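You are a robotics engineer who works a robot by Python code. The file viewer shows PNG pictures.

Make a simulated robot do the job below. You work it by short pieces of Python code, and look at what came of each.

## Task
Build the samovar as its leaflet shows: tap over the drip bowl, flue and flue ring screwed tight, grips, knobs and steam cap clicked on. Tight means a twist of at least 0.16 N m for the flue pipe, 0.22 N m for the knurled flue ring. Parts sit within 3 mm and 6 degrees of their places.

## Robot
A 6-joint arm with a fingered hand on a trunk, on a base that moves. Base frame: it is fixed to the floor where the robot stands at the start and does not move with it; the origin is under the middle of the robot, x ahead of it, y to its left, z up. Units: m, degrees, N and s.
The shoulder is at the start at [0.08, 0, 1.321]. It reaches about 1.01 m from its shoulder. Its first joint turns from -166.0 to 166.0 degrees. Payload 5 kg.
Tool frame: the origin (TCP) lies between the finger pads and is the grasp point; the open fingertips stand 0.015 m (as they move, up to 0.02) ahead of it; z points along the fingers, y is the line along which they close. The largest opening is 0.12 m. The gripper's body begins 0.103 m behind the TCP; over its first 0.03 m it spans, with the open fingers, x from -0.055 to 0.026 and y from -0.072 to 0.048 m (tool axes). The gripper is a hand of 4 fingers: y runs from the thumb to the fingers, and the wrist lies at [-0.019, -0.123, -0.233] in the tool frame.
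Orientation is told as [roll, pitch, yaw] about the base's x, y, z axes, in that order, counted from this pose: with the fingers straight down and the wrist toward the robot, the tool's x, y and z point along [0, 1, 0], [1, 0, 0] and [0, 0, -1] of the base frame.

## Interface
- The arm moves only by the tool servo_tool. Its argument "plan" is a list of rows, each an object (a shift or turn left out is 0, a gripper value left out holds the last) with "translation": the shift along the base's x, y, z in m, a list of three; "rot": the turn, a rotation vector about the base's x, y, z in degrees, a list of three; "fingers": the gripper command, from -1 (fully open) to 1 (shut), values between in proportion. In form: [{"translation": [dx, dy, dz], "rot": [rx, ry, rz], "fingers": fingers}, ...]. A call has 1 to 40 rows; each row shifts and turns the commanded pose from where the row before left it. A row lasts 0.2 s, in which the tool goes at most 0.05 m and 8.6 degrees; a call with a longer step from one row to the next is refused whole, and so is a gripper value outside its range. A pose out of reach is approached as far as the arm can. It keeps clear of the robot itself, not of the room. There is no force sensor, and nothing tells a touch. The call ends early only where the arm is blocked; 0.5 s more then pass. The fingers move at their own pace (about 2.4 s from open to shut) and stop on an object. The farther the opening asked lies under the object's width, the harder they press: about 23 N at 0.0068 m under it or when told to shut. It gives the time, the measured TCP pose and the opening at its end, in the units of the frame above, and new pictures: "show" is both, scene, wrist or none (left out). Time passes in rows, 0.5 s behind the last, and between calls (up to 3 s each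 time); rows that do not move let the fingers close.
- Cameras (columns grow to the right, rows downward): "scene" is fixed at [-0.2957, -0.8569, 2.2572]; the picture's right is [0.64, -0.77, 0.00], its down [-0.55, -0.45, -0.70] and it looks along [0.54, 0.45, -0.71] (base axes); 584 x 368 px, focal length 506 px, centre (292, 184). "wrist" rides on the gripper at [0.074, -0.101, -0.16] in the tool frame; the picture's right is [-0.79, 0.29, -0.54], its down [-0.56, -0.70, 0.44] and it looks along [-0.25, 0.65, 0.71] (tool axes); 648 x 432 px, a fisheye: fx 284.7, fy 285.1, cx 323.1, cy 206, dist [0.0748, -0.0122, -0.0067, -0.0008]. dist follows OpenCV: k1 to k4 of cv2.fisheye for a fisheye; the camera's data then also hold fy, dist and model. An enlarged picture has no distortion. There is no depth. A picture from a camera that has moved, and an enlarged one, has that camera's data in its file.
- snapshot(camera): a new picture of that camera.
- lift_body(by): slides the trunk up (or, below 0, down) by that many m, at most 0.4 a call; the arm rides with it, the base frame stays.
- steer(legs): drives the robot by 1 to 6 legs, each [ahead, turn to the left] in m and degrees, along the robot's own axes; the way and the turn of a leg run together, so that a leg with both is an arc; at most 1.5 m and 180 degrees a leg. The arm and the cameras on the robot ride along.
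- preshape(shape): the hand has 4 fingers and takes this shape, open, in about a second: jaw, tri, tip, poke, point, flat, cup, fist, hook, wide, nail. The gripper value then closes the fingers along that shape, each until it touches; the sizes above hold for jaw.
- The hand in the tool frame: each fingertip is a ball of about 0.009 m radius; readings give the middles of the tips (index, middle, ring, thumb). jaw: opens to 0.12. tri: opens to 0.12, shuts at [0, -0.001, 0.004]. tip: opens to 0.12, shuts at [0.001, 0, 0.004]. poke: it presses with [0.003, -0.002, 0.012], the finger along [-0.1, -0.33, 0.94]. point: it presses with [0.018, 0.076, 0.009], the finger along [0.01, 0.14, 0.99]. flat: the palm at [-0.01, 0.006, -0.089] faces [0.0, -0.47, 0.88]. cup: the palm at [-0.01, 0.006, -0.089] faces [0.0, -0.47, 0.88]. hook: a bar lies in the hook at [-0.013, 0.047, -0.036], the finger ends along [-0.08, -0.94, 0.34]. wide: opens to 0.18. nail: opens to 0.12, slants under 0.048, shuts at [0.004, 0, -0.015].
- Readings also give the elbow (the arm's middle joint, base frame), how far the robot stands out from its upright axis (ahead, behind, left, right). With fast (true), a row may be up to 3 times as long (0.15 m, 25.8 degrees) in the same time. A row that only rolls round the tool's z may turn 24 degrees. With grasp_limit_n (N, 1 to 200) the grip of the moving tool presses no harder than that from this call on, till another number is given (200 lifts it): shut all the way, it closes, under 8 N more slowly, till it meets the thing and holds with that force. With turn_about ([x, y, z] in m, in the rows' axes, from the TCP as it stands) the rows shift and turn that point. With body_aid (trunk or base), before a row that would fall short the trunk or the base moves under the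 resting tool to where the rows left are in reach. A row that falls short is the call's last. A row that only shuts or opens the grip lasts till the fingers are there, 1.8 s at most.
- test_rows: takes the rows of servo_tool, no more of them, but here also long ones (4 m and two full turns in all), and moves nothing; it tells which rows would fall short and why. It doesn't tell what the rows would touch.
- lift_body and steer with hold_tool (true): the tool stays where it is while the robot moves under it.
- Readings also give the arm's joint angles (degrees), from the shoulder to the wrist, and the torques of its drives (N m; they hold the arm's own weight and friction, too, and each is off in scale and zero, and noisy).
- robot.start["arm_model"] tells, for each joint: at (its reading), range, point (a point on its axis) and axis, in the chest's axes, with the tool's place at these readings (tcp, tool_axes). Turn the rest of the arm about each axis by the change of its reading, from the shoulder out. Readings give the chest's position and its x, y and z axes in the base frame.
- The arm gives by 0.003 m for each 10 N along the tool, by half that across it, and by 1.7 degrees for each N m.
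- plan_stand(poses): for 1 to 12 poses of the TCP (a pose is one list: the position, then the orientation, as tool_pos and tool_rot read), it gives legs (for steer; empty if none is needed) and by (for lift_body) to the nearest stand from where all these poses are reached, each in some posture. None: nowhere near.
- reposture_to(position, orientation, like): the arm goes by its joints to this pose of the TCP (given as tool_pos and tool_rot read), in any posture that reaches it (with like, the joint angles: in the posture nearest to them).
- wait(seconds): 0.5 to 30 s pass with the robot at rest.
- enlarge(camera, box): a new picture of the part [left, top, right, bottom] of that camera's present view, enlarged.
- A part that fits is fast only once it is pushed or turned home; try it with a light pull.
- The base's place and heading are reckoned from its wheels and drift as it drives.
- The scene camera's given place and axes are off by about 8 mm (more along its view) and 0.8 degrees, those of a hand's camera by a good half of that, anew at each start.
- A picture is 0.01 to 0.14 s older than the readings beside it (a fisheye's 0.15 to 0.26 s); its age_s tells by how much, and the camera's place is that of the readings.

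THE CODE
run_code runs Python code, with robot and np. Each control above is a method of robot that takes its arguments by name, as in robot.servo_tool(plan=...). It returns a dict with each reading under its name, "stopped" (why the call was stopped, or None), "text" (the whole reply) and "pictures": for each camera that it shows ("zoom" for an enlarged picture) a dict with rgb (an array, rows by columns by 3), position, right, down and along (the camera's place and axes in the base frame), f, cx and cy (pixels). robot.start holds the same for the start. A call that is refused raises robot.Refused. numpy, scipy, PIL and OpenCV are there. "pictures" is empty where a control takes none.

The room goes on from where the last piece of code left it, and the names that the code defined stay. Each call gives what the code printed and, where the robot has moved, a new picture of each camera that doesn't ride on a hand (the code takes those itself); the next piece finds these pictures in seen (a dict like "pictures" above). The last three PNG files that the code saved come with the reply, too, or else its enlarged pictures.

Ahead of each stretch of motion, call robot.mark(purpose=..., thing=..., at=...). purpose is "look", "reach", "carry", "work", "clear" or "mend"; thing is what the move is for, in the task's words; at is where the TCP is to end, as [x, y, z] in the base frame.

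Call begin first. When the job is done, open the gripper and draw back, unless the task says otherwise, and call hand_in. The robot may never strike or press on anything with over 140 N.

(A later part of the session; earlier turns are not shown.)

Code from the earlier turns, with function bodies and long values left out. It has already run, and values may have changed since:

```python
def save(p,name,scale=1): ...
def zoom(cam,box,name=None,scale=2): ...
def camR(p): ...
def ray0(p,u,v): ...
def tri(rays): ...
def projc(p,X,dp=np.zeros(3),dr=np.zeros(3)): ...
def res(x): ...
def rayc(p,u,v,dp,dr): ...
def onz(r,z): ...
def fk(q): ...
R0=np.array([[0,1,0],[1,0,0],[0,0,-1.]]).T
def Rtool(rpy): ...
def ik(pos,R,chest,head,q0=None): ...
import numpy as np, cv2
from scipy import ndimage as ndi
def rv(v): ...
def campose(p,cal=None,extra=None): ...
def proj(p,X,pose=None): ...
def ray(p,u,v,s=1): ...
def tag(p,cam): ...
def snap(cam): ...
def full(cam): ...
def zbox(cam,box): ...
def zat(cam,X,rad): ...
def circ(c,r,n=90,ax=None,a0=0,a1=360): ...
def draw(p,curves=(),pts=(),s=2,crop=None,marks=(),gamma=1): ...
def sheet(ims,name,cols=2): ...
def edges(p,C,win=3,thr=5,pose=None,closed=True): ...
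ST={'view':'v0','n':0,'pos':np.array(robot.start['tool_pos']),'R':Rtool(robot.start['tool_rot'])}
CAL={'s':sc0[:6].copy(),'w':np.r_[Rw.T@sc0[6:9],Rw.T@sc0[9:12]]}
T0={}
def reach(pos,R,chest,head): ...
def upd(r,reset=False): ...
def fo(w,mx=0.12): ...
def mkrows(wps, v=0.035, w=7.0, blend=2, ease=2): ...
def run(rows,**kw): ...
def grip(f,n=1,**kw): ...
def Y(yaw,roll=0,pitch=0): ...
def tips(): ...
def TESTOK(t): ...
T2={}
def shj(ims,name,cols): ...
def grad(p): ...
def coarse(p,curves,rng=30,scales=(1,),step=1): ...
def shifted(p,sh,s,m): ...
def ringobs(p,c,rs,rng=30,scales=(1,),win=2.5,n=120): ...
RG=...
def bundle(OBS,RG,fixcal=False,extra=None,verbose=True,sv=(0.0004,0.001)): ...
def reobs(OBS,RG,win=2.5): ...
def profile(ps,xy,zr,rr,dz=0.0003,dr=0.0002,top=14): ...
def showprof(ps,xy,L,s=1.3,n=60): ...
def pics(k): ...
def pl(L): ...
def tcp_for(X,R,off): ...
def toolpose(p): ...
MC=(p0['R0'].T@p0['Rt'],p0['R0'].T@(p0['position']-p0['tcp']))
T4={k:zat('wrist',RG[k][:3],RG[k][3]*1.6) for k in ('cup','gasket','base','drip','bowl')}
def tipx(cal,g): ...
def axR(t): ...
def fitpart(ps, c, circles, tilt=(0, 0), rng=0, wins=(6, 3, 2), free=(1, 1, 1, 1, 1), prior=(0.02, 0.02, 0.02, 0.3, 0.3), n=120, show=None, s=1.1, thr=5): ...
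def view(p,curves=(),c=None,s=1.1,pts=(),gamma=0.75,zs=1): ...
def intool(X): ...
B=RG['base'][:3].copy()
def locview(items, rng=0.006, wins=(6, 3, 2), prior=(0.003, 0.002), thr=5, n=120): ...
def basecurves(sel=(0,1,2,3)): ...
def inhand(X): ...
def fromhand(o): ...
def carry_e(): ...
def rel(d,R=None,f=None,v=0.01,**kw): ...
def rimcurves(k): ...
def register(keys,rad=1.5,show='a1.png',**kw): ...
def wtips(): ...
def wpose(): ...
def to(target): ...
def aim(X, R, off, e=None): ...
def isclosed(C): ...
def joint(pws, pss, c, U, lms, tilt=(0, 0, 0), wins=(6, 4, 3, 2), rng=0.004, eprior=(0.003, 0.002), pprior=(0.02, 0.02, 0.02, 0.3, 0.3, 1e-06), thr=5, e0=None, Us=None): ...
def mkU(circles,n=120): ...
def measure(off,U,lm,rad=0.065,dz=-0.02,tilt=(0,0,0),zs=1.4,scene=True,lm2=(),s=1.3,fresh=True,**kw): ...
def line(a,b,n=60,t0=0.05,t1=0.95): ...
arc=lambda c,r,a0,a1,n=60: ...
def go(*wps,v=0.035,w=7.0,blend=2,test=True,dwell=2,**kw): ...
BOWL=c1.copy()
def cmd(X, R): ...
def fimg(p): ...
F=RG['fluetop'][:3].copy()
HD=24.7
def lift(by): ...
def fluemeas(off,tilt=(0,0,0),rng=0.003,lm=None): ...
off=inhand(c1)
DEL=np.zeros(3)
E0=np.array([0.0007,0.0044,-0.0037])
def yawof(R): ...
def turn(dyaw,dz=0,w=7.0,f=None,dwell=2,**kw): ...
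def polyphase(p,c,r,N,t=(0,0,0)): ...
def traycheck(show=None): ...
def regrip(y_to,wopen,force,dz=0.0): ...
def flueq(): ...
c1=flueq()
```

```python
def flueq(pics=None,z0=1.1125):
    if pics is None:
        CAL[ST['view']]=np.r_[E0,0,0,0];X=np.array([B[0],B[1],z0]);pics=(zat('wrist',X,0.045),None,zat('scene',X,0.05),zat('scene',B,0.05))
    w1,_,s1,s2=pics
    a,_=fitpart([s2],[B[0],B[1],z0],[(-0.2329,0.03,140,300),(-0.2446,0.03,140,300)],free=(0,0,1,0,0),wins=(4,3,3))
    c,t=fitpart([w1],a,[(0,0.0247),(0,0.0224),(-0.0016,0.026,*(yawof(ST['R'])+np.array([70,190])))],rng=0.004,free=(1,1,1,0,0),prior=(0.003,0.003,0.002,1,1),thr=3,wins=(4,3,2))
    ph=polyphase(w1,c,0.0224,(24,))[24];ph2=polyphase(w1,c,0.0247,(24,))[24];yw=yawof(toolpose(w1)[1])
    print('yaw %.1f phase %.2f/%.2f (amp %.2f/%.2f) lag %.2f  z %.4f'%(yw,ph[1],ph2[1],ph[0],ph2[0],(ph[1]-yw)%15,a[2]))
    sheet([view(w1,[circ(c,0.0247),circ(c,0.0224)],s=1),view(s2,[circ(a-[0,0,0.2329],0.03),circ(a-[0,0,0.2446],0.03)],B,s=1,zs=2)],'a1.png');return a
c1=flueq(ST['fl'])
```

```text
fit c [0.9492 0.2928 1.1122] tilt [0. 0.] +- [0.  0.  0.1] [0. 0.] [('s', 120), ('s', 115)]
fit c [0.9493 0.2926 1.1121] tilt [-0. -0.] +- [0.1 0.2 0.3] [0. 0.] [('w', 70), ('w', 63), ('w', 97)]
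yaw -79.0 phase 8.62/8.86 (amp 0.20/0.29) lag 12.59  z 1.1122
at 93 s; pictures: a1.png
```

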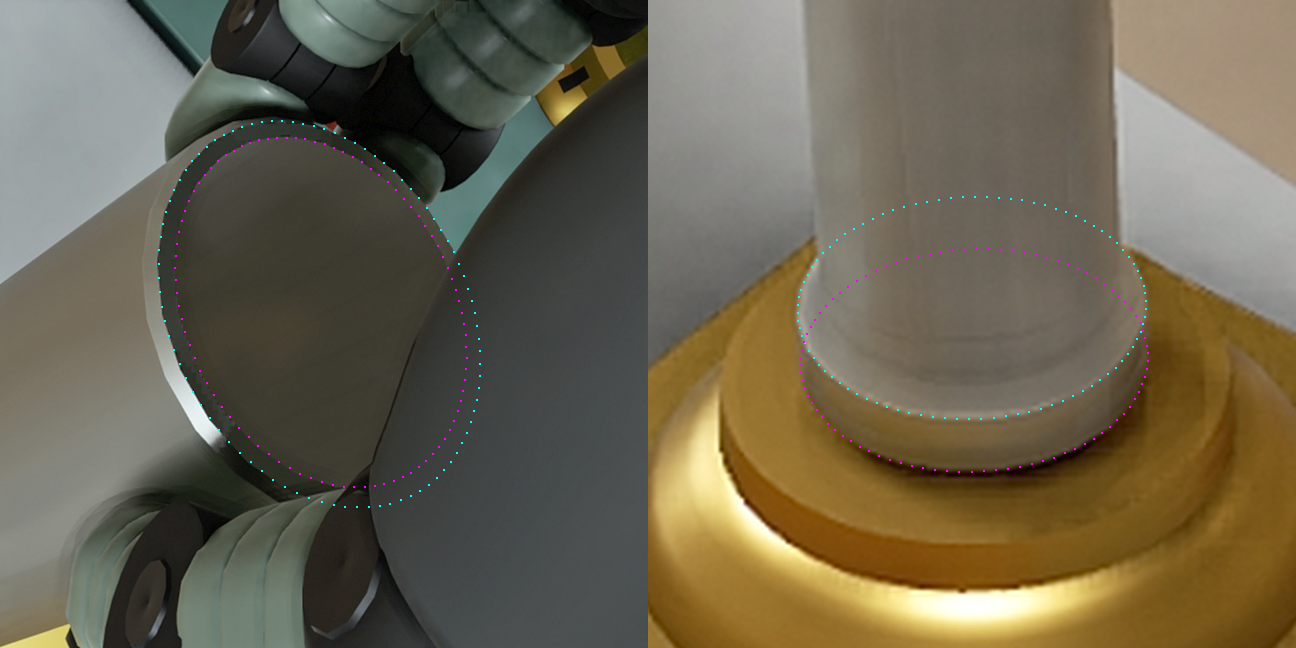

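```python
regrip(95,0.07,6)
c1=flueq(z0=1.1122)
turn(-87,dz=-0.0005)
c1=flueq(z0=1.1117);traycheck();print(ST['r']['fingertips'])
```

```text
[v41] t=94.5 pos [0.9487, 0.288, 1.0961] rot [0.0, -0.2, -79.0] open 0.0695 | dev mm [0.2 0.2 3.5] deg [-0.2 -0.   0. ] | q [-2.9, 58.3, 0.0, 44.6, -38.2, -110.2, 95.3] tq [-0.47, 28.34, -0.37, 10.42, -1.13, 0.09, 0.0]  
[v42] t=99.6 pos [0.9495, 0.2881, 1.0962] rot [-0.1, 0.0, 95.2] open 0.0695 | dev mm [1.  0.3 3.6] deg [ 0.  -0.1  0.2] | q [17.4, 57.8, 0.0, 45.7, 37.6, -99.4, -80.2] tq [-0.76, 27.46, -1.27, 11.45, 1.29, 0.23, 0.03]  
[v43] t=101.5 pos [0.949, 0.2886, 1.0973] rot [0.0, -0.1, 94.9] open 0.0434 | dev mm [0.5 0.8 4.7] deg [ 0.1  0.  -0.1] | q [17.4, 57.7, 0.0, 45.9, 37.5, -99.4, -79.9] tq [1.46, 28.74, -0.97, 10.75, 0.92, 0.2, -0.09]  
[[0.0108, 0.0297, 0.0043], [-0.011, 0.0311, 0.0055], [-0.0326, -0.008, -0.071], [-0.0004, -0.0334, 0.0041]]
fit c [0.9492 0.2928 1.1122] tilt [ 0. -0.] +- [0.  0.  0.1] [0. 0.] [('s', 120), ('s', 116)]
fit c [0.9484 0.2923 1.112 ] tilt [ 0. -0.] +- [0.1 0.2 0.3] [0. 0.] [('w', 59), ('w', 69), ('w', 68)]
yaw 94.9 phase 8.76/8.60 (amp 0.23/0.27) lag 3.85  z 1.1122
[v44] t=105.1 pos [0.9494, 0.2881, 1.0964] rot [0.1, -0.1, 7.9] open 0.0436 | dev mm [0.9 0.3 4.3] deg [ 0.1 -0.1 -0.1] | q [7.2, 36.7, 0.0, 87.7, -5.7, -87.7, 7.9] tq [0.5, 23.0, -0.74, 11.05, -0.05, 1.13, -0.1]  
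fit c [0.9492 0.2928 1.1118] tilt [0. 0.] +- [0.  0.  0.1] [0. 0.] [('s', 120), ('s', 118)]
fit c [0.9487 0.2925 1.1105] tilt [ 0. -0.] +- [0.2 0.1 0.3] [0. 0.] [('w', 66), ('w', 63), ('w', 95)]
yaw 7.9 phase 13.38/12.90 (amp 0.24/0.26) lag 5.47  z 1.1118
fit c [0.9492 0.2929 0.8753] tilt [-0. -0.] +- [0.2 0.2 0. ] [0. 0.] [('s', 112), ('s', 110)]
fit c [0.8163 0.2884 0.8614] tilt [0. 0.] +- [0.1 0.1 0. ] [0. 0.] [('s', 99), ('s', 120)]
base [0.  0.1 0. ] bowl [-0.1 -0.   0. ] heading 1.92
[[0.0119, 0.0296, 0.005], [-0.011, 0.0311, 0.0055], [-0.0331, -0.0046, -0.0781], [-0.0004, -0.0334, 0.0041]]
at 105 s; pictures: scene, a1.png
```

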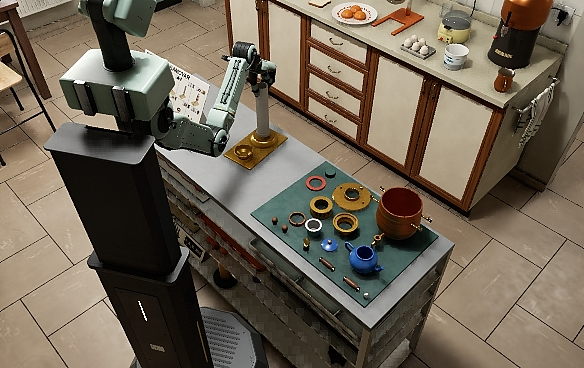

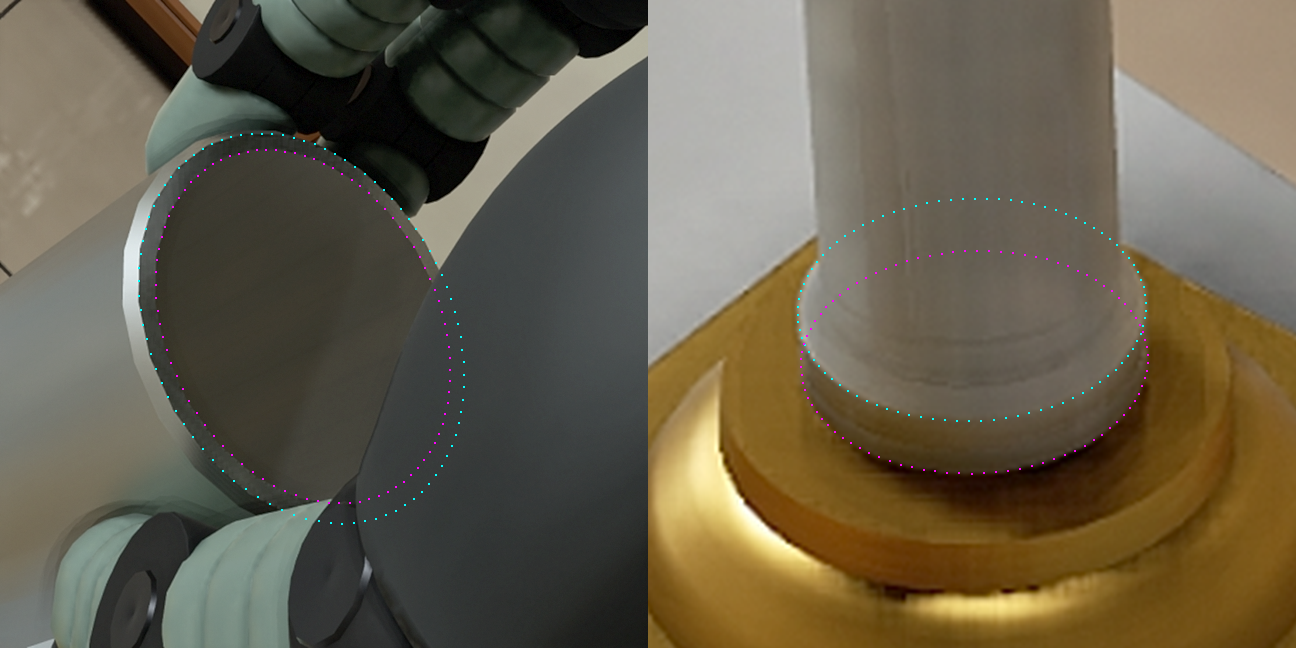

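```python
turn(-87,dz=-0.0005)
c1=flueq(z0=1.1113);traycheck();print(ST['r']['fingertips'])
```

```text
[v45] t=108.6 pos [0.9491, 0.2878, 1.096] rot [0.1, 0.0, -78.7] open 0.0432 | dev mm [0.6 0.  4.4] deg [ 0.  -0.1  0.3] | q [-2.9, 58.1, 0.0, 44.9, -38.0, -110.1, 95.2] tq [-0.61, 27.59, -1.11, 9.54, -1.22, 0.01, -0.08]  
fit c [0.9492 0.2928 1.1113] tilt [0. 0.] +- [0.  0.  0.1] [0. 0.] [('s', 120), ('s', 115)]
fit c [0.9486 0.292  1.1108] tilt [-0. -0.] +- [0.1 0.2 0.3] [0. 0.] [('w', 66), ('w', 64), ('w', 93)]
yaw -78.8 phase 2.23/2.53 (amp 0.24/0.24) lag 6.06  z 1.1113
fit c [0.9492 0.2929 0.8753] tilt [-0.  0.] +- [0.1 0.2 0. ] [0. 0.] [('s', 100), ('s', 120)]
fit c [0.8163 0.2884 0.8614] tilt [-0.  0.] +- [0.1 0.1 0. ] [0. 0.] [('s', 102), ('s', 120)]
base [0.1 0.1 0. ] bowl [-0.1 -0.  -0. ] heading 1.92
[[0.0121, 0.0293, 0.005], [-0.0123, 0.0301, 0.0048], [-0.0331, -0.0046, -0.0781], [-0.0004, -0.0334, 0.0041]]
at 109 s; pictures: scene, a1.png
```

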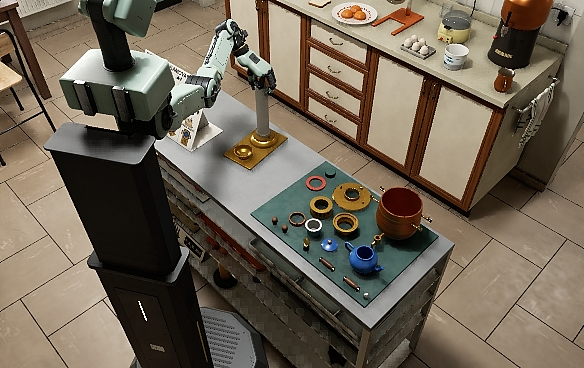

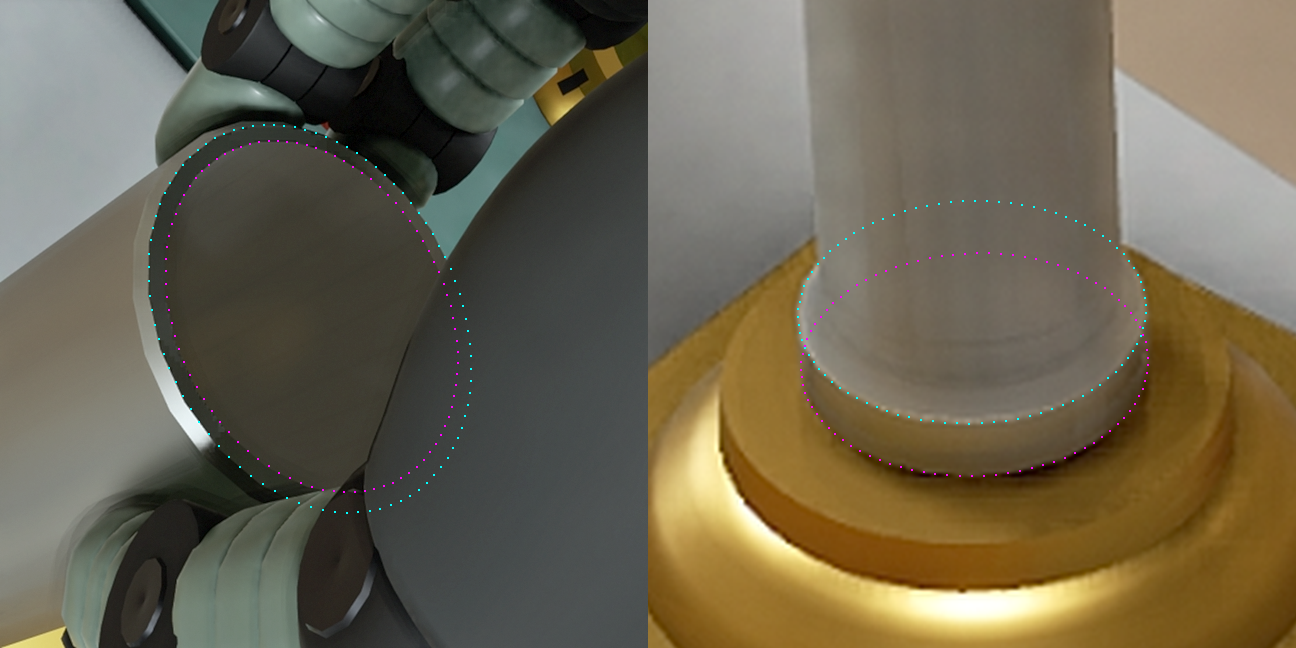

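```python
def roll(dyaw,w=13,dwell=0):
    n=int(np.ceil(abs(dyaw)/w))+2;a=np.ones(n);a[[0,-1]]=0.3;a[[1,-2]]=0.7;a*=dyaw/a.sum()
    rows=[{'rot':[0,0,float(x)]} for x in a]
    t=robot.test_rows(plan=rows)
    if not TESTOK(t): print(t['text']);raise RuntimeError('test failed')
    return run(rows+[{'translation':[0,0,0]}]*dwell)
def regrip(y_to,wopen,force,dz=0.0):
    grip(fo(wopen))
    try: roll(y_to-yawof(ST['cR']))
    except robot.Refused as e: print('refused',e);turn(y_to-yawof(ST['cR']),w=8.2,dwell=0)
    r=grip(1,grasp_limit_n=force);print(r['fingertips'])
import io,contextlib
def quiet(f,*a,**k):
    s=io.StringIO()
    with contextlib.redirect_stdout(s): o=f(*a,**k)
    print(s.getvalue().strip().split('\n')[-1]);return o
z=c1[2]
for k in range(3):
    regrip(95,0.072,6);quiet(flueq,z0=z)
    turn(-174,dz=-0.001,w=8);c1=quiet(flueq,z0=z-0.0008);a,b=quiet(traycheck)
    dzz=z-c1[2];z=c1[2];print('sank',dzz)
    if dzz<0.0008 or np.linalg.norm(b-BOWL)>0.001: break
```

```text
[v46] t=110.2 pos [0.9491, 0.2878, 1.0959] rot [0.1, 0.0, -78.7] open 0.0719 | dev mm [0.6 0.  4.3] deg [ 0.  -0.1  0.3] | q [-2.9, 58.1, 0.0, 44.9, -38.0, -110.1, 95.2] tq [-0.16, 28.47, -1.55, 9.94, -1.09, 0.09, -0.04]  
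[v47] t=113.9 pos [0.9491, 0.2877, 1.0961] rot [-0.1, -0.1, 95.3] open 0.0722 | dev mm [ 0.6 -0.1  4.5] deg [ 0.1 -0.1  0.3] | q [17.4, 57.9, 0.0, 45.5, 37.5, -99.3, -80.4] tq [-0.35, 28.09, -1.17, 11.07, 1.35, 0.27, -0.06]  
[v48] t=115.8 pos [0.9496, 0.2893, 1.096] rot [-0.1, 0.0, 95.1] open 0.0441 | dev mm [1.1 1.5 4.4] deg [ 0.  -0.1  0.1] | q [17.4, 57.8, 0.0, 45.6, 37.5, -99.2, -80.2] tq [0.86, 28.74, -1.09, 10.77, 0.89, 0.33, 0.1]  
[[0.0111, 0.0293, 0.0053], [-0.0118, 0.0302, 0.0042], [-0.0326, -0.0086, -0.0704], [0.0005, -0.0336, 0.0031]]
yaw 95.1 phase 1.88/2.01 (amp 0.26/0.28) lag 11.83  z 1.1113
[v49] t=121.1 pos [0.9492, 0.288, 1.0947] rot [0.1, -0.4, -78.9] open 0.0434 | dev mm [0.7 0.2 4.1] deg [-0.4 -0.2  0.1] | q [-2.9, 58.2, 0.0, 44.7, -38.2, -110.0, 95.2] tq [-1.56, 29.59, -1.61, 11.79, -1.16, 0.39, -0.01]  
yaw -78.8 phase 9.41/10.03 (amp 0.22/0.26) lag 13.20  z 1.1103
base [0.1 0.1 0. ] bowl [-0.1 -0.  -0. ] heading 1.91
sank 0.0009456912713601273
[v50] t=122.7 pos [0.9498, 0.2877, 1.0961] rot [0.2, -0.3, -78.8] open 0.0717 | dev mm [ 1.3 -0.1  5.5] deg [-0.3 -0.3  0.2] | q [-2.9, 58.2, 0.0, 44.7, -38.2, -110.1, 95.2] tq [-0.76, 26.95, -0.7, 10.66, -1.2, 0.02, 0.05]  
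[v51] t=126.4 pos [0.9487, 0.2873, 1.0963] rot [-0.3, 0.0, 95.2] open 0.0719 | dev mm [ 0.2 -0.5  5.7] deg [ 0.  -0.3  0.2] | q [17.5, 57.8, 0.0, 45.8, 37.6, -99.5, -80.4] tq [-1.36, 27.89, -1.46, 10.3, 1.51, 0.25, 0.06]  
[v52] t=128.3 pos [0.9496, 0.2878, 1.0959] rot [-0.3, 0.0, 95.2] open 0.0455 | dev mm [1.1 0.  5.3] deg [ 0.  -0.3  0.2] | q [17.4, 57.8, 0.0, 45.8, 37.5, -99.3, -80.3] tq [0.18, 28.64, -0.11, 9.92, 1.22, 0.42, 0.01]  
[[0.0103, 0.0311, 0.0049], [-0.0102, 0.0301, 0.0052], [-0.0334, -0.0081, -0.0711], [-0.0003, -0.0334, 0.0018]]
yaw 95.2 phase 9.62/9.64 (amp 0.26/0.25) lag 4.41  z 1.1103
[v53] t=133.6 pos [0.9486, 0.288, 1.0957] rot [0.2, -0.1, -78.9] open 0.045 | dev mm [0.1 0.2 6.1] deg [-0.1 -0.2  0.1] | q [-2.9, 58.0, 0.0, 45.2, -38.1, -110.2, 95.1] tq [-0.49, 28.9, -0.97, 11.25, -1.4, 0.29, 0.01]  
yaw -78.8 phase 2.04/2.03 (amp 0.25/0.25) lag 5.85  z 1.1092
base [0.1 0.1 0. ] bowl [-0.1 -0.  -0. ] heading 1.91
sank 0.0010733495222405853
[v54] t=135.3 pos [0.949, 0.2879, 1.0961] rot [0.2, -0.1, -78.9] open 0.0716 | dev mm [0.5 0.1 6.5] deg [-0.1 -0.2  0.1] | q [-2.9, 58.0, 0.0, 45.2, -38.1, -110.1, 95.1] tq [-0.26, 28.06, -0.76, 10.55, -1.19, 0.05, 0.06]  
[v55] t=139.0 pos [0.9496, 0.2884, 1.0947] rot [-0.1, 0.0, 95.2] open 0.0717 | dev mm [1.1 0.6 5.1] deg [ 0.  -0.1  0.2] | q [17.4, 57.7, 0.0, 45.8, 37.7, -99.4, -80.2] tq [0.18, 28.4, -1.37, 11.22, 1.38, 0.44, 0.05]  
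[v56] t=141.5 pos [0.9499, 0.2887, 1.0944] rot [0.0, -0.2, 95.2] open 0.044 | dev mm [1.4 0.9 4.8] deg [0.2 0.  0.2] | q [17.5, 57.9, 0.0, 45.3, 37.7, -99.2, -80.2] tq [1.07, 29.16, -1.05, 10.58, 0.71, 0.61, -0.13]  
[[0.012, 0.0296, 0.0046], [-0.0107, 0.0299, 0.0045], [-0.0328, -0.0067, -0.0766], [0.001, -0.0343, 0.0027]]
yaw 95.0 phase 1.98/1.76 (amp 0.23/0.29) lag 11.96  z 1.1092
[v57] t=147.2 pos [0.9504, 0.2875, 1.0957] rot [0.3, -0.2, -78.7] open 0.0431 | dev mm [ 1.9 -0.3  7.1] deg [-0.1 -0.3  0.3] | q [-2.8, 57.9, 0.0, 45.3, -38.2, -110.0, 95.0] tq [-0.55, 29.96, -0.15, 10.97, -1.55, 0.31, 0.04]  
yaw -78.8 phase 9.47/10.48 (amp 0.20/0.20) lag 13.23  z 1.1082
base [0.1 0.1 0. ] bowl [-0.1 -0.  -0. ] heading 1.91
sank 0.001063898950957931
at 147 s; pictures: scene, a1.png
```

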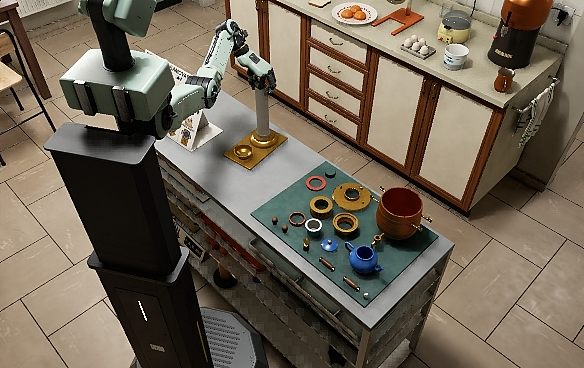

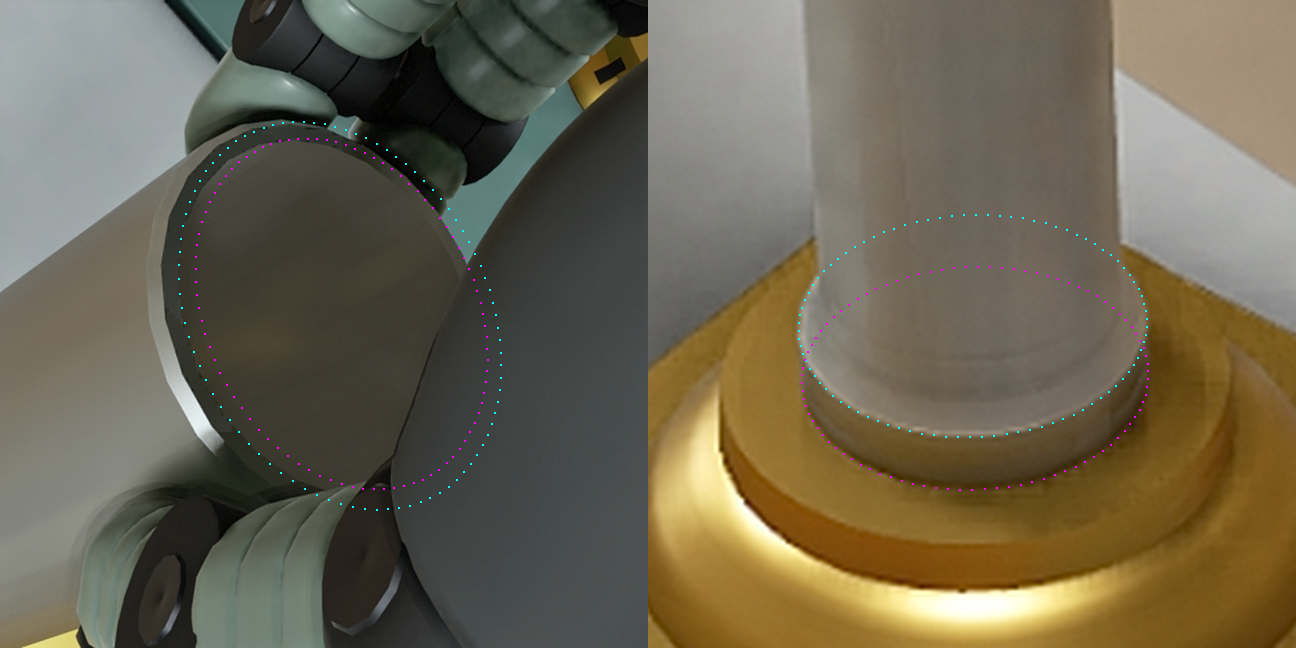

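```python
def run(rows,**kw):
    r=None;acc=np.zeros(3);out=[]
    for row in rows:
        row=dict(row)
        if 'translation' in row:
            acc+=row['translation'];q=np.round(acc,4);acc-=q;row['translation']=[float(x) for x in q]
        out.append(row)
    for i in range(0,len(out),40):
        ch=out[i:i+40];r=robot.servo_tool(plan=ch,**kw)
        for row in ch:
            ST['cp']=ST['cp']+np.array(row.get('translation',[0,0,0]));ST['cR']=rv(np.radians(row.get('rot',[0,0,0])))@ST['cR']
        upd(r,reset=bool(r['stopped']))
        if r['stopped']: print(r['text']);raise RuntimeError('stopped')
    return r
ST['cp'][2]+=0.005
regrip(65,0.072,15);quiet(flueq,z0=1.1082)
for k in range(3):
    turn(-22,w=5,dwell=1);c1=quiet(flueq,z0=1.108);a,b=quiet(traycheck);print(ST['r']['fingertips'])
    if np.linalg.norm(b-BOWL)>0.001: break
```

```text
[v58] t=148.8 pos [0.9507, 0.2875, 1.0957] rot [0.3, -0.2, -78.7] open 0.0731 | dev mm [ 2.2 -0.3  2.1] deg [-0.1 -0.3  0.3] | q [-2.9, 58.1, 0.0, 45.2, -38.2, -110.1, 95.0] tq [-0.89, 28.05, -0.86, 10.64, -1.25, 0.16, -0.02]  
[v59] t=152.6 pos [0.9509, 0.2881, 1.0976] rot [0.0, 0.1, 65.1] open 0.073 | dev mm [2.4 0.3 4. ] deg [-0.1  0.   0.1] | q [16.6, 45.9, 0.0, 69.7, 30.3, -92.9, -49.2] tq [-0.7, 26.21, -1.15, 10.52, 1.14, 1.05, -0.04]  
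[v60] t=154.3 pos [0.9513, 0.2878, 1.0957] rot [0.0, 0.1, 65.1] open 0.0423 | dev mm [2.8 0.  2.1] deg [-0.1  0.   0.1] | q [16.6, 45.9, 0.0, 69.8, 30.3, -92.9, -49.2] tq [0.37, 25.71, -1.12, 10.93, 0.94, 0.42, 0.01]  
[[0.0112, 0.0296, 0.0053], [-0.0115, 0.0298, 0.0054], [-0.0339, -0.0081, -0.0685], [0.0001, -0.0338, 0.0037]]
yaw 65.2 phase 8.62/8.54 (amp 0.24/0.21) lag 3.46  z 1.1082
[v61] t=156.3 pos [0.9515, 0.2877, 1.0956] rot [-0.2, -0.1, 43.1] open 0.0411 | dev mm [ 3.  -0.1  2. ] deg [-0.1 -0.2  0.1] | q [14.0, 40.2, 0.0, 80.8, 18.8, -88.5, -27.5] tq [-0.88, 25.53, -1.56, 11.22, 0.85, 1.12, 0.01]  
yaw 43.1 phase 2.66/3.05 (amp 0.20/0.22) lag 4.59  z 1.1081
base [ 0.1  0.2 -0. ] bowl [-0.1 -0.  -0. ] heading 1.97
[[0.0124, 0.0289, 0.0051], [-0.0111, 0.0276, 0.0051], [-0.0329, -0.0046, -0.0782], [-0.0008, -0.0336, 0.0036]]
[v62] t=158.6 pos [0.9514, 0.2873, 1.0956] rot [0.0, 0.1, 21.4] open 0.0405 | dev mm [ 2.9 -0.5  2. ] deg [-0.   0.1  0.4] | q [10.1, 37.3, 0.0, 86.6, 4.1, -87.0, -5.7] tq [-0.13, 24.29, -1.42, 12.36, 0.26, 1.46, 0.29]  
yaw 21.5 phase 14.28/14.12 (amp 0.16/0.25) lag 7.81  z 1.1084
base [0.1 0.2 0. ] bowl [-0.1 -0.  -0. ] heading 1.96
[[0.0115, 0.0282, 0.0047], [-0.011, 0.0291, 0.0049], [-0.0329, -0.0046, -0.0782], [-0.0008, -0.0336, 0.0036]]
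[v63] t=160.5 pos [0.9496, 0.287, 1.0963] rot [0.0, -0.1, -0.2] open 0.0394 | dev mm [ 1.1 -0.8  2.7] deg [-0.  -0.1  0.8] | q [5.5, 36.8, 0.0, 87.4, -11.6, -88.7, 15.8] tq [-2.02, 24.93, 0.06, 12.01, 0.07, 1.4, 0.61]  
yaw -0.1 phase 10.49/10.28 (amp 0.19/0.23) lag 10.61  z 1.1082
base [0.  0.1 0. ] bowl [-0.1 -0.  -0. ] heading 1.92
[[0.0119, 0.0289, 0.0051], [-0.0114, 0.028, 0.0059], [-0.0329, -0.0046, -0.0782], [-0.0029, -0.0334, 0.0027]]
at 161 s; pictures: scene, a1.png
```

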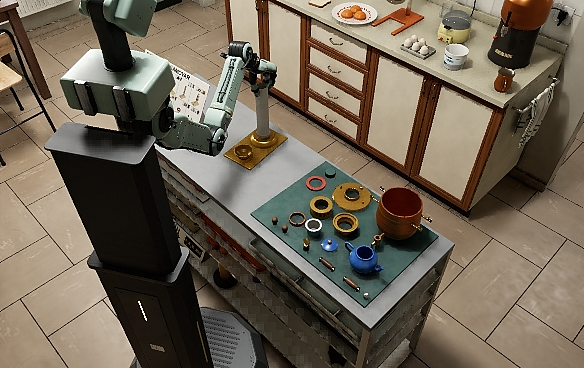

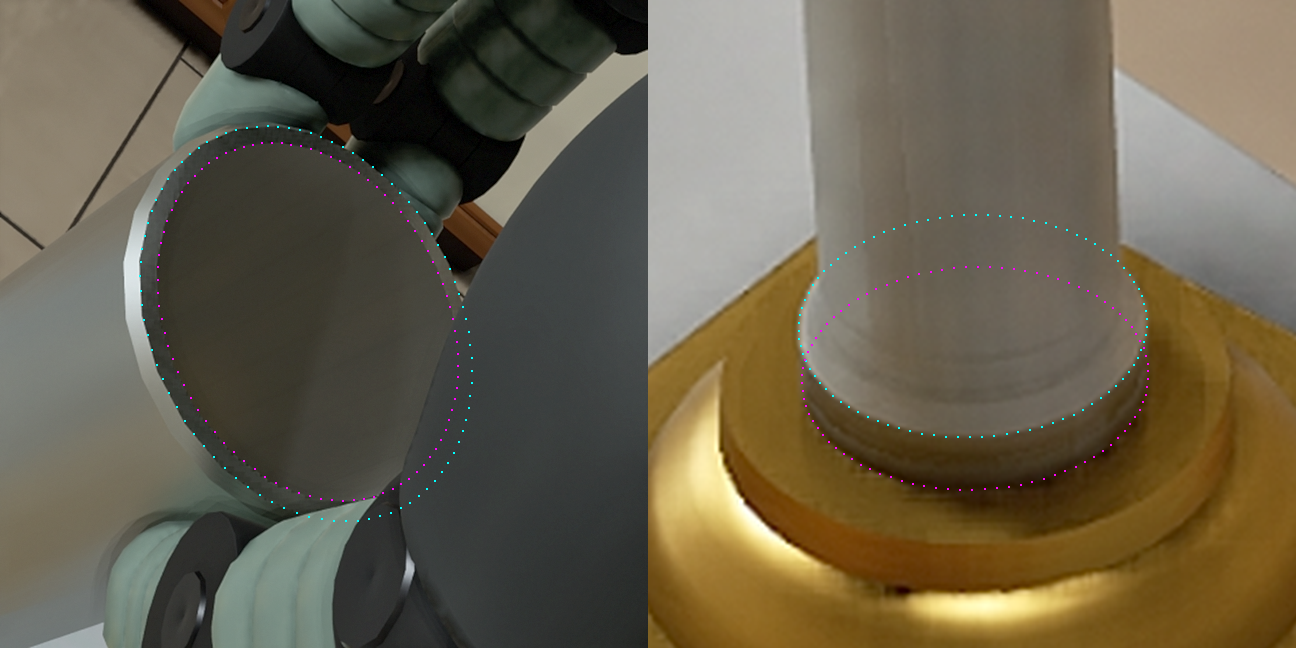

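```python
robot.mark(purpose='clear',thing='flue pipe',at=(ST['cp']+[0,0,0.05]).tolist())
grip(fo(0.075))
go((ST['cp']+[0,0,0.052],None,fo(0.09)),v=0.022)
c1=flueq(z0=1.108)
N=RG['neck'][:3].copy()
pn=zat('scene',N-[0,0,0.02],0.05);pp=zat('scene',[0.93,-0.055,0.84],0.06)
prof=[(0,0.042),(-0.004,0.042),(-0.012,0.037),(-0.028,0.038),(-0.036,0.044),(-0.04,0.044)]
cs=[circ(N+[0,0,z],r,60) for z,r in prof]
sheet([view(pn,cs,N-[0,0,0.02],s=1.4,zs=1.8,gamma=0.5),view(T0['neck','wrist'],cs,s=1.4,gamma=0.5),view(pp,[circ([F[0],F[1],z],0.022,60) for z in (0.8266,0.84)],s=1.4,gamma=0.6)],'a2.png')
print(ST['r']['fingertips'])
```

```text
[v64] t=163.0 pos [0.9493, 0.2872, 1.0953] rot [-0.2, 0.0, -1.1] open 0.0758 | dev mm [ 0.8 -0.6  1.7] deg [-0.2  0.  -0.1] | q [5.2, 36.9, 0.0, 87.2, -12.3, -88.9, 16.8] tq [-1.25, 24.02, -1.19, 12.01, -0.24, 1.41, -0.07]  
[v65] t=164.5 pos [0.9489, 0.2865, 1.1477] rot [-0.2, 0.0, -1.1] open 0.0906 | dev mm [ 0.4 -1.3  2.1] deg [-0.2  0.  -0.1] | q [5.3, 40.7, 0.0, 89.9, -12.3, -95.1, 15.4] tq [-0.45, 24.9, -1.59, 10.66, -0.15, 1.46, 0.03]  
fit c [0.9492 0.2928 1.1081] tilt [0. 0.] +- [0.  0.  0.1] [0. 0.] [('s', 120), ('s', 87)]
fit c [0.9492 0.2914 1.109 ] tilt [-0. -0.] +- [0.1 0.1 0.2] [0. 0.] [('w', 102), ('w', 95), ('w', 103)]
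yaw -1.1 phase 10.02/10.21 (amp 0.28/0.30) lag 11.08  z 1.1081
[[0.012, 0.053, 0.0048], [-0.0113, 0.0543, 0.0041], [-0.0338, -0.0082, -0.0649], [0.0001, -0.0545, 0.0044]]
at 165 s; pictures: scene, a1.png, a2.png
```

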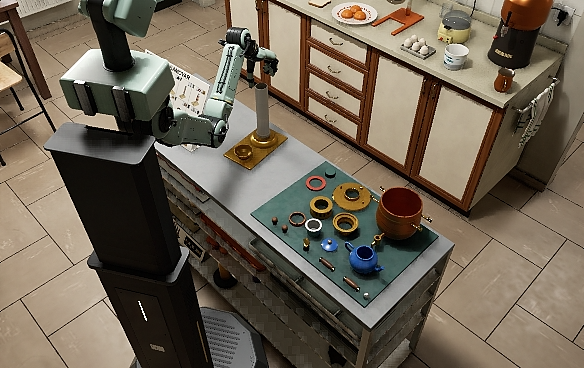

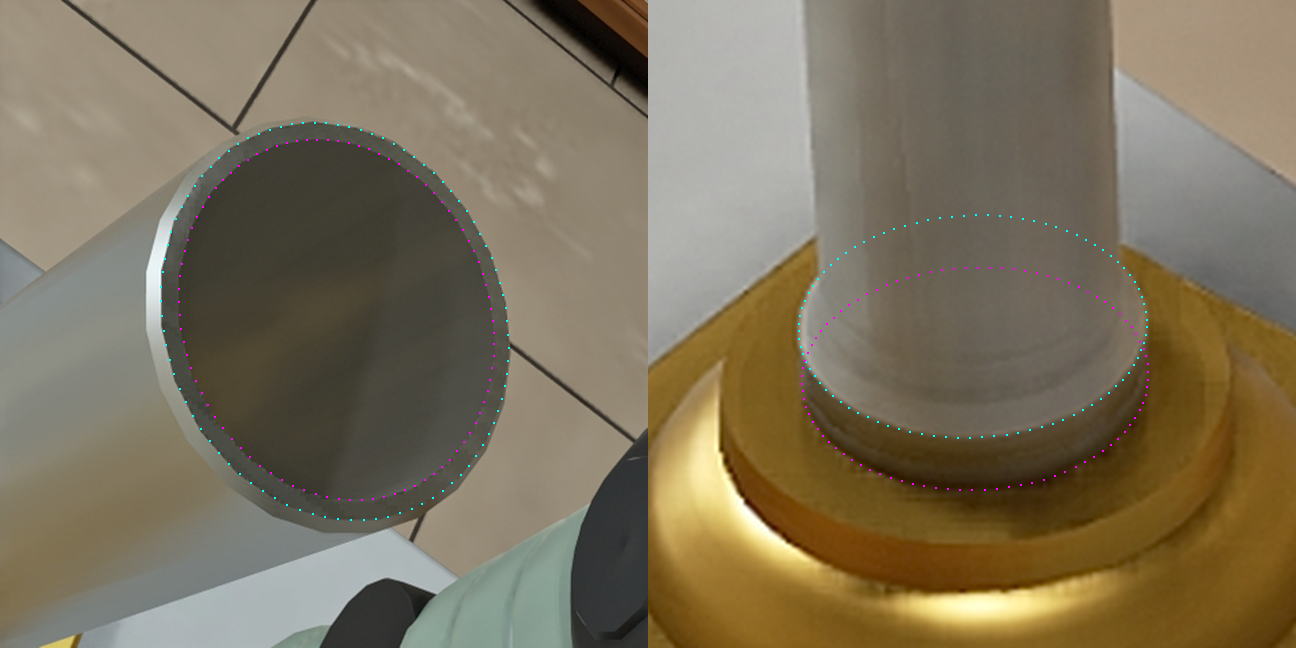

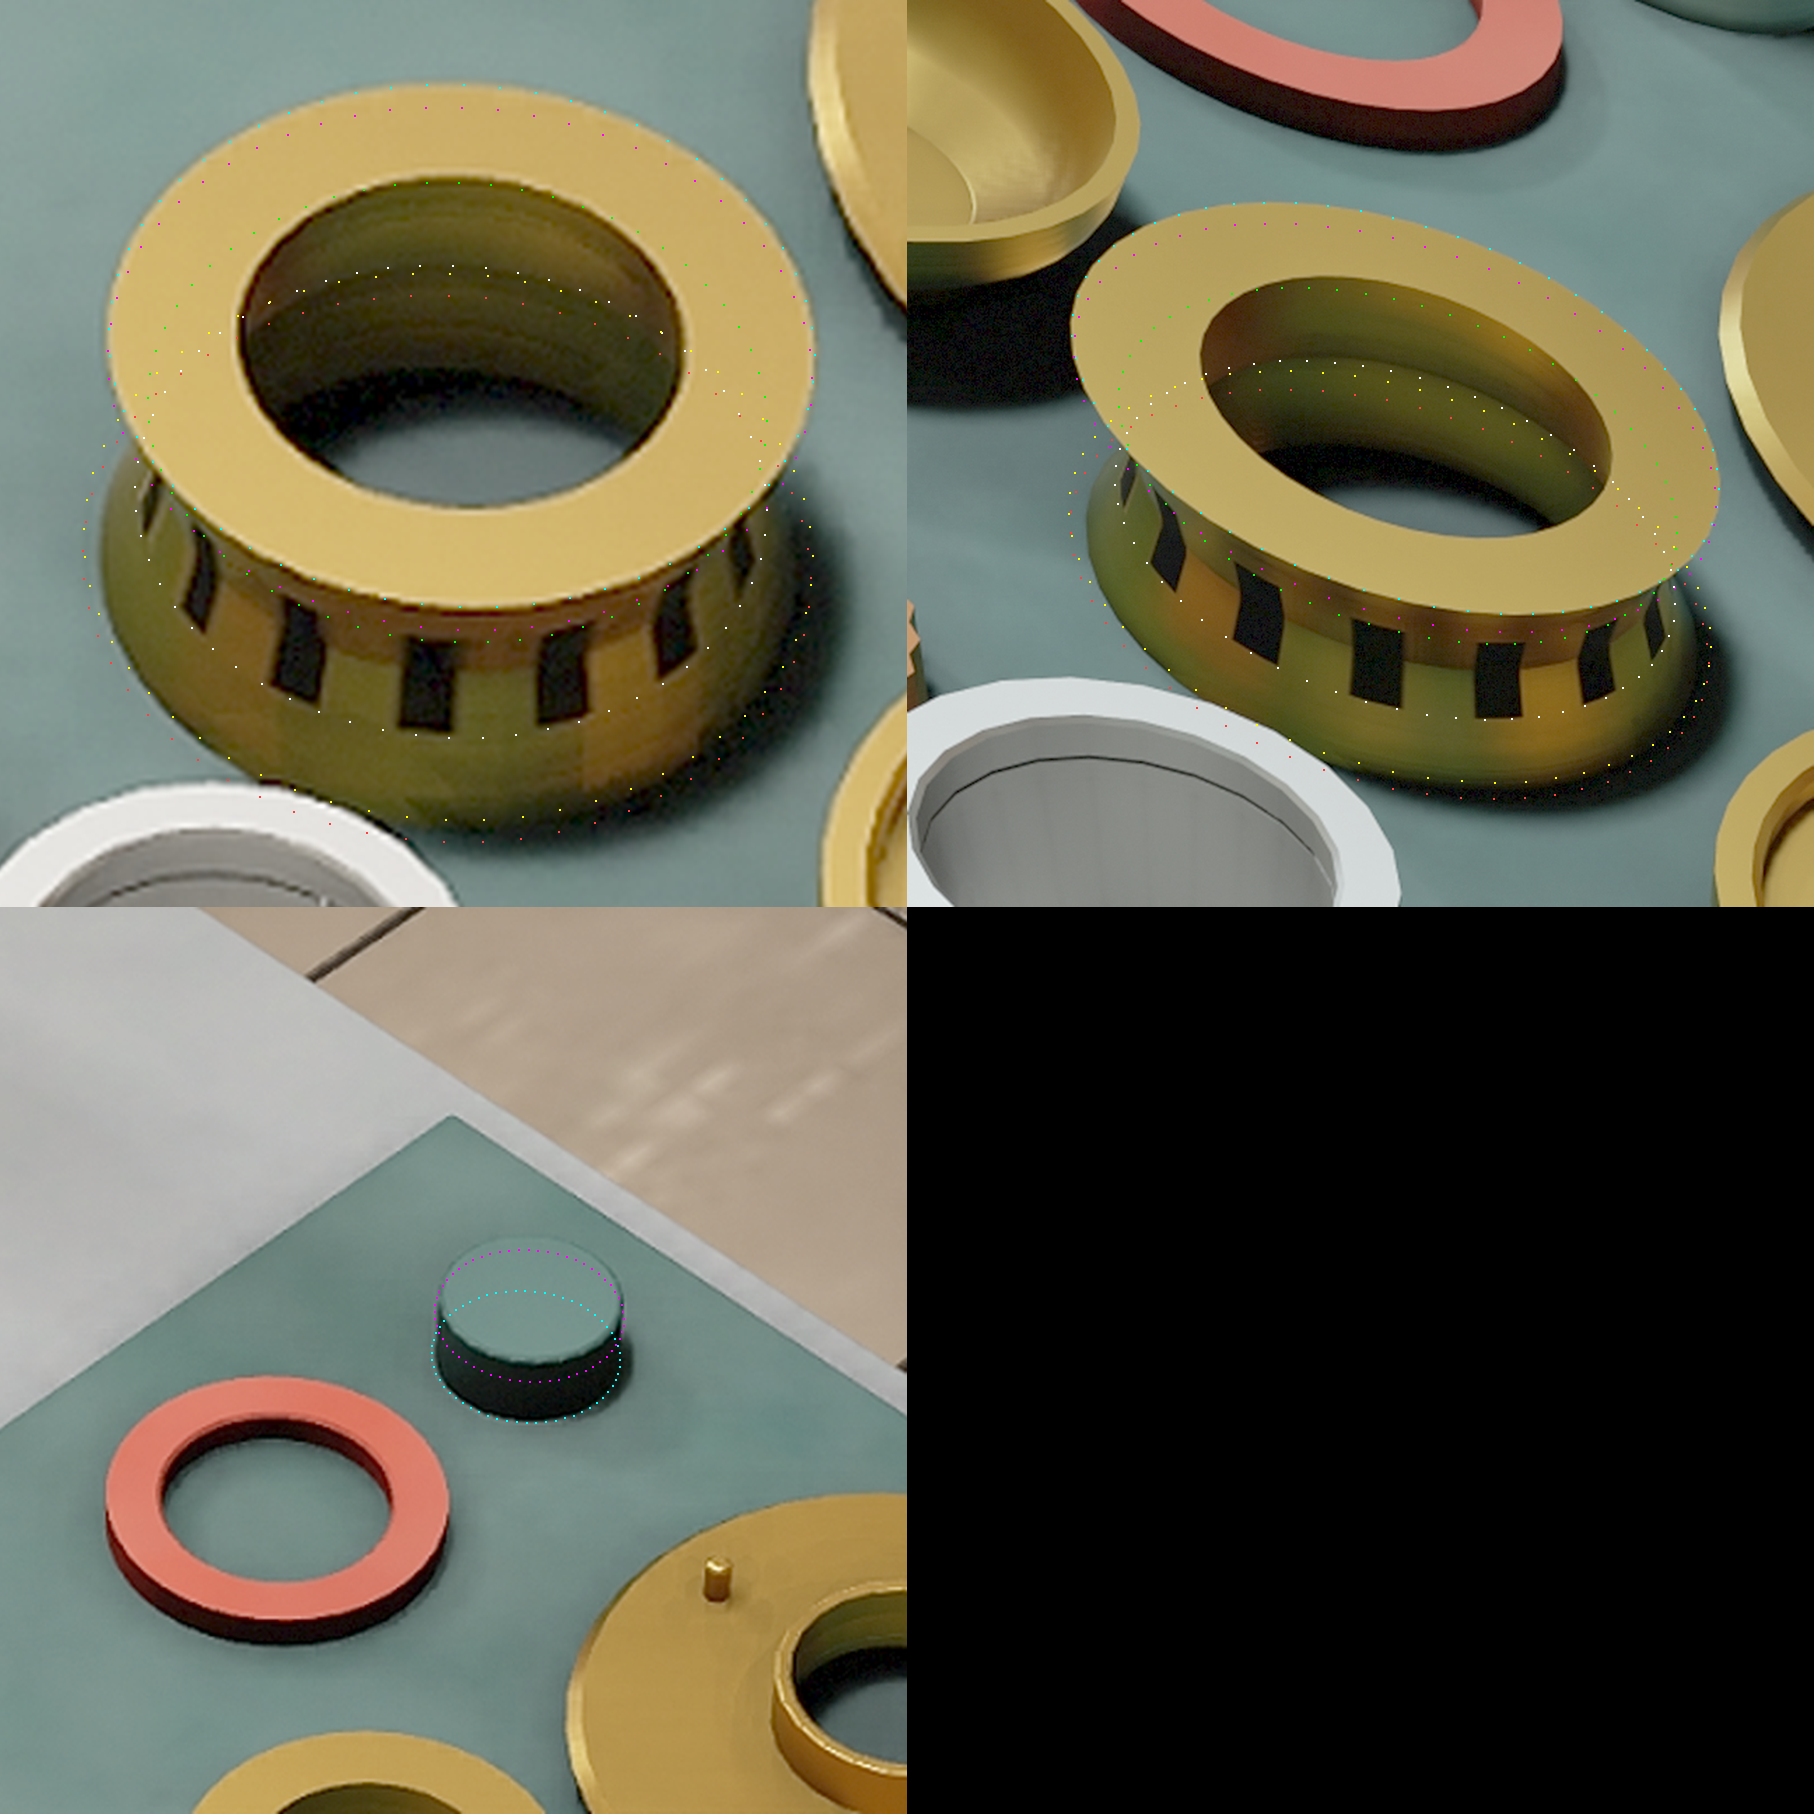

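```python
def LEAN(yaw,a): return rv([0,0,np.radians(yaw)])@rv([np.radians(a),0,0])@R0
def seg(a,b,ra,rb,n=6): return [(np.array(a)+(np.array(b)-np.array(a))*t,ra+(rb-ra)*t) for t in np.linspace(0,1,n)]
def handpts(w,shape='tri'):
    h=w/2+0.009;P={}
    def ext(x):
        tip=(x,h,0.005);dip=(x,h+0.012*(1-w/0.16),-0.013);pip=(x,0.5*h+0.035,-0.04)
        return seg(tip,dip,0.009,0.011,3)+seg(dip,pip,0.011,0.011,4)+seg(pip,(x,0.037,-0.09),0.011,0.012)
    def cur(x): return seg((x,-0.008,-0.067),(x,-0.003,-0.05),0.009,0.011,3)+seg((x,-0.003,-0.05),(x,0.038,-0.036),0.011,0.011)+seg((x,0.038,-0.036),(x,0.037,-0.09),0.011,0.012)
    P['index']=ext(0.011 if shape=='tri' else 0.003 if shape=='tip' else 0.008)
    P['middle']=cur(-0.011) if shape=='tip' else ext(-0.011 if shape=='tri' else -0.014)
    P['ring']=ext(-0.036) if shape=='jaw' else cur(-0.033)
    P['thumb']=seg((0,-h,0.003),(0,-h-0.008,-0.018),0.009,0.012,3)+seg((0,-h-0.008,-0.018),(0.002,-0.5*h-0.035,-0.052),0.012,0.013,4)+seg((0.002,-0.5*h-0.035,-0.052),(0.008,-0.045,-0.11),0.013,0.02)
    P['palm']=sum([seg((x,0.034,-0.092),(x,-0.055,-0.142),0.014,0.02) for x in (-0.043,-0.024,-0.005,0.012)],[])
    P['cam']=seg((0.074,-0.101,-0.16),(0.03,-0.11,-0.2),0.025,0.02,3)
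    P['wrist']=seg((-0.019,-0.075,-0.17),(-0.019,-0.123,-0.233),0.045,0.05,3)
    return P
def clear(pos,R,w,shape,obs):
    out={}
    for nm,L in handpts(w,shape).items():
        X=np.array(pos)+np.array([l[0] for l in L])@R.T;rr=np.array([l[1] for l in L])
        for k,(cx,cy,r,z0,z1) in obs.items():
            dh=np.hypot(X[:,0]-cx,X[:,1]-cy)-r;dv=np.maximum(X[:,2]-z1,z0-X[:,2])
            d=(np.hypot(np.maximum(dh,0),np.maximum(dv,0))+np.minimum(np.maximum(dh,dv),0)-rr).min();out[nm,k]=d
    return [(k,round(float(v)*1e3)) for k,v in sorted(out.items(),key=lambda kv:kv[1])]
MAT=0.8266
OB={'mat':(0.75,-0.25,1,0,MAT),'crown':(0.7564,-0.2677,0.046,MAT,0.8671),'strainer':(0.669,-0.1883,0.03,MAT,0.873),'ring':(0.681,-0.108,0.031,MAT,0.842),'gasket':(0.8749,-0.0463,0.039,MAT,0.8356),'lid':(0.905,-0.2,0.072,MAT,0.845),'lidc':(0.905,-0.2,0.03,MAT,0.86),'knob1':(0.6146,-0.0508,0.011,MAT,0.857),'knob2':(0.6081,-0.1037,0.011,MAT,0.857),'peg':(0.9556,-0.0589,0.022,MAT,0.845),'body':(0.8716,-0.4131,0.082,MAT,0.978),'teapot':(0.6605,-0.4077,0.05,MAT,0.902),'key':(0.595,-0.214,0.013,MAT,0.885),'tlid':(0.655,-0.275,0.03,MAT,0.855)}
CH=np.array([0.2073,0.0461,1.4715])
for yaw in (-80,-95,-110,-125):
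    R=LEAN(yaw,45);pos=tcp_for([N[0],N[1],0.8468],R,[0,0,0.004]);q,e=reach(pos,R,CH,HD)
    print(yaw,clear(pos,R,0.104,'tri',OB)[:5],q.round(),round(e,4))
print(clear(pos,R,0.104,'tri',{'neck':(N[0],N[1],0.042,MAT,0.8668)})[:5])
R=LEAN(-75,45);print(clear(tcp_for([B[0],B[1],0.884],R,[0,0,0.004]),R,0.072,'tri',{'flue':(B[0],B[1],0.026,0.86,1.108),'bowl':(BOWL[0],BOWL[1],0.04,0.83,0.8614),'ped':(B[0],B[1],0.046,0.83,0.863)})[:6])
for yaw in (-90,-75,-60,-45):
  for z in (0.884,1.15):
    R=LEAN(yaw,45);q,e=reach([B[0],B[1],z],R,CH,HD);print(yaw,z,q.round(),round(e,4))
```

```text
-80 [(('middle', 'crown'), -7), (('ring', 'strainer'), -5), (('palm', 'strainer'), -3), (('index', 'crown'), 0), (('middle', 'mat'), 3)] [ 50.  -7.   0.  93. -18. -32.  81.] 0.0
-95 [(('ring', 'strainer'), -10), (('palm', 'strainer'), -3), (('index', 'crown'), -2), (('middle', 'crown'), 0), (('middle', 'mat'), 3)] [ 40.  -6.   0.  92. -43. -45. 115.] 0.0
-110 [(('ring', 'strainer'), -5), (('middle', 'strainer'), -2), (('palm', 'strainer'), 2), (('middle', 'mat'), 3), (('index', 'crown'), 4)] [ 33.  -1.   0.  87. -53. -62. 134.] 0.0
-125 [(('middle', 'strainer'), -7), (('middle', 'mat'), 3), (('ring', 'ring'), 6), (('index', 'strainer'), 9), (('index', 'crown'), 11)] [ 28.   6.   0.  79. -56. -78. 147.] 0.0
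[(('ring', 'neck'), 6), (('thumb', 'neck'), 10), (('middle', 'neck'), 10), (('index', 'neck'), 11), (('palm', 'neck'), 44)]
[(('middle', 'ped'), 4), (('thumb', 'flue'), 10), (('middle', 'flue'), 11), (('index', 'flue'), 11), (('thumb', 'ped'), 13), (('index', 'ped'), 19)]
-90 0.884 [-10.  38.   0.  34. -59. -73. 159.] 0.0
-90 1.15 [-10.  37.   0.  81. -56. -99. 120.] 0.0
-75 0.884 [ -7.  26.   0.  55. -56. -63. 141.] 0.0
-75 1.15 [ -7.  31.   0.  93. -48. -91. 107.] 0.0
-60 0.884 [ -2.  20.   0.  66. -48. -50. 123.] 0.0
-60 1.15 [ -2.  26.   0. 101. -35. -83.  92.] 0.0
-45 0.884 [  4.  16.   0.  71. -31. -38.  98.] 0.0
-45 1.15 [  4.  24.   0. 105. -19. -77.  77.] 0.0
at 165 s; pictures: none, as the robot has not moved
```

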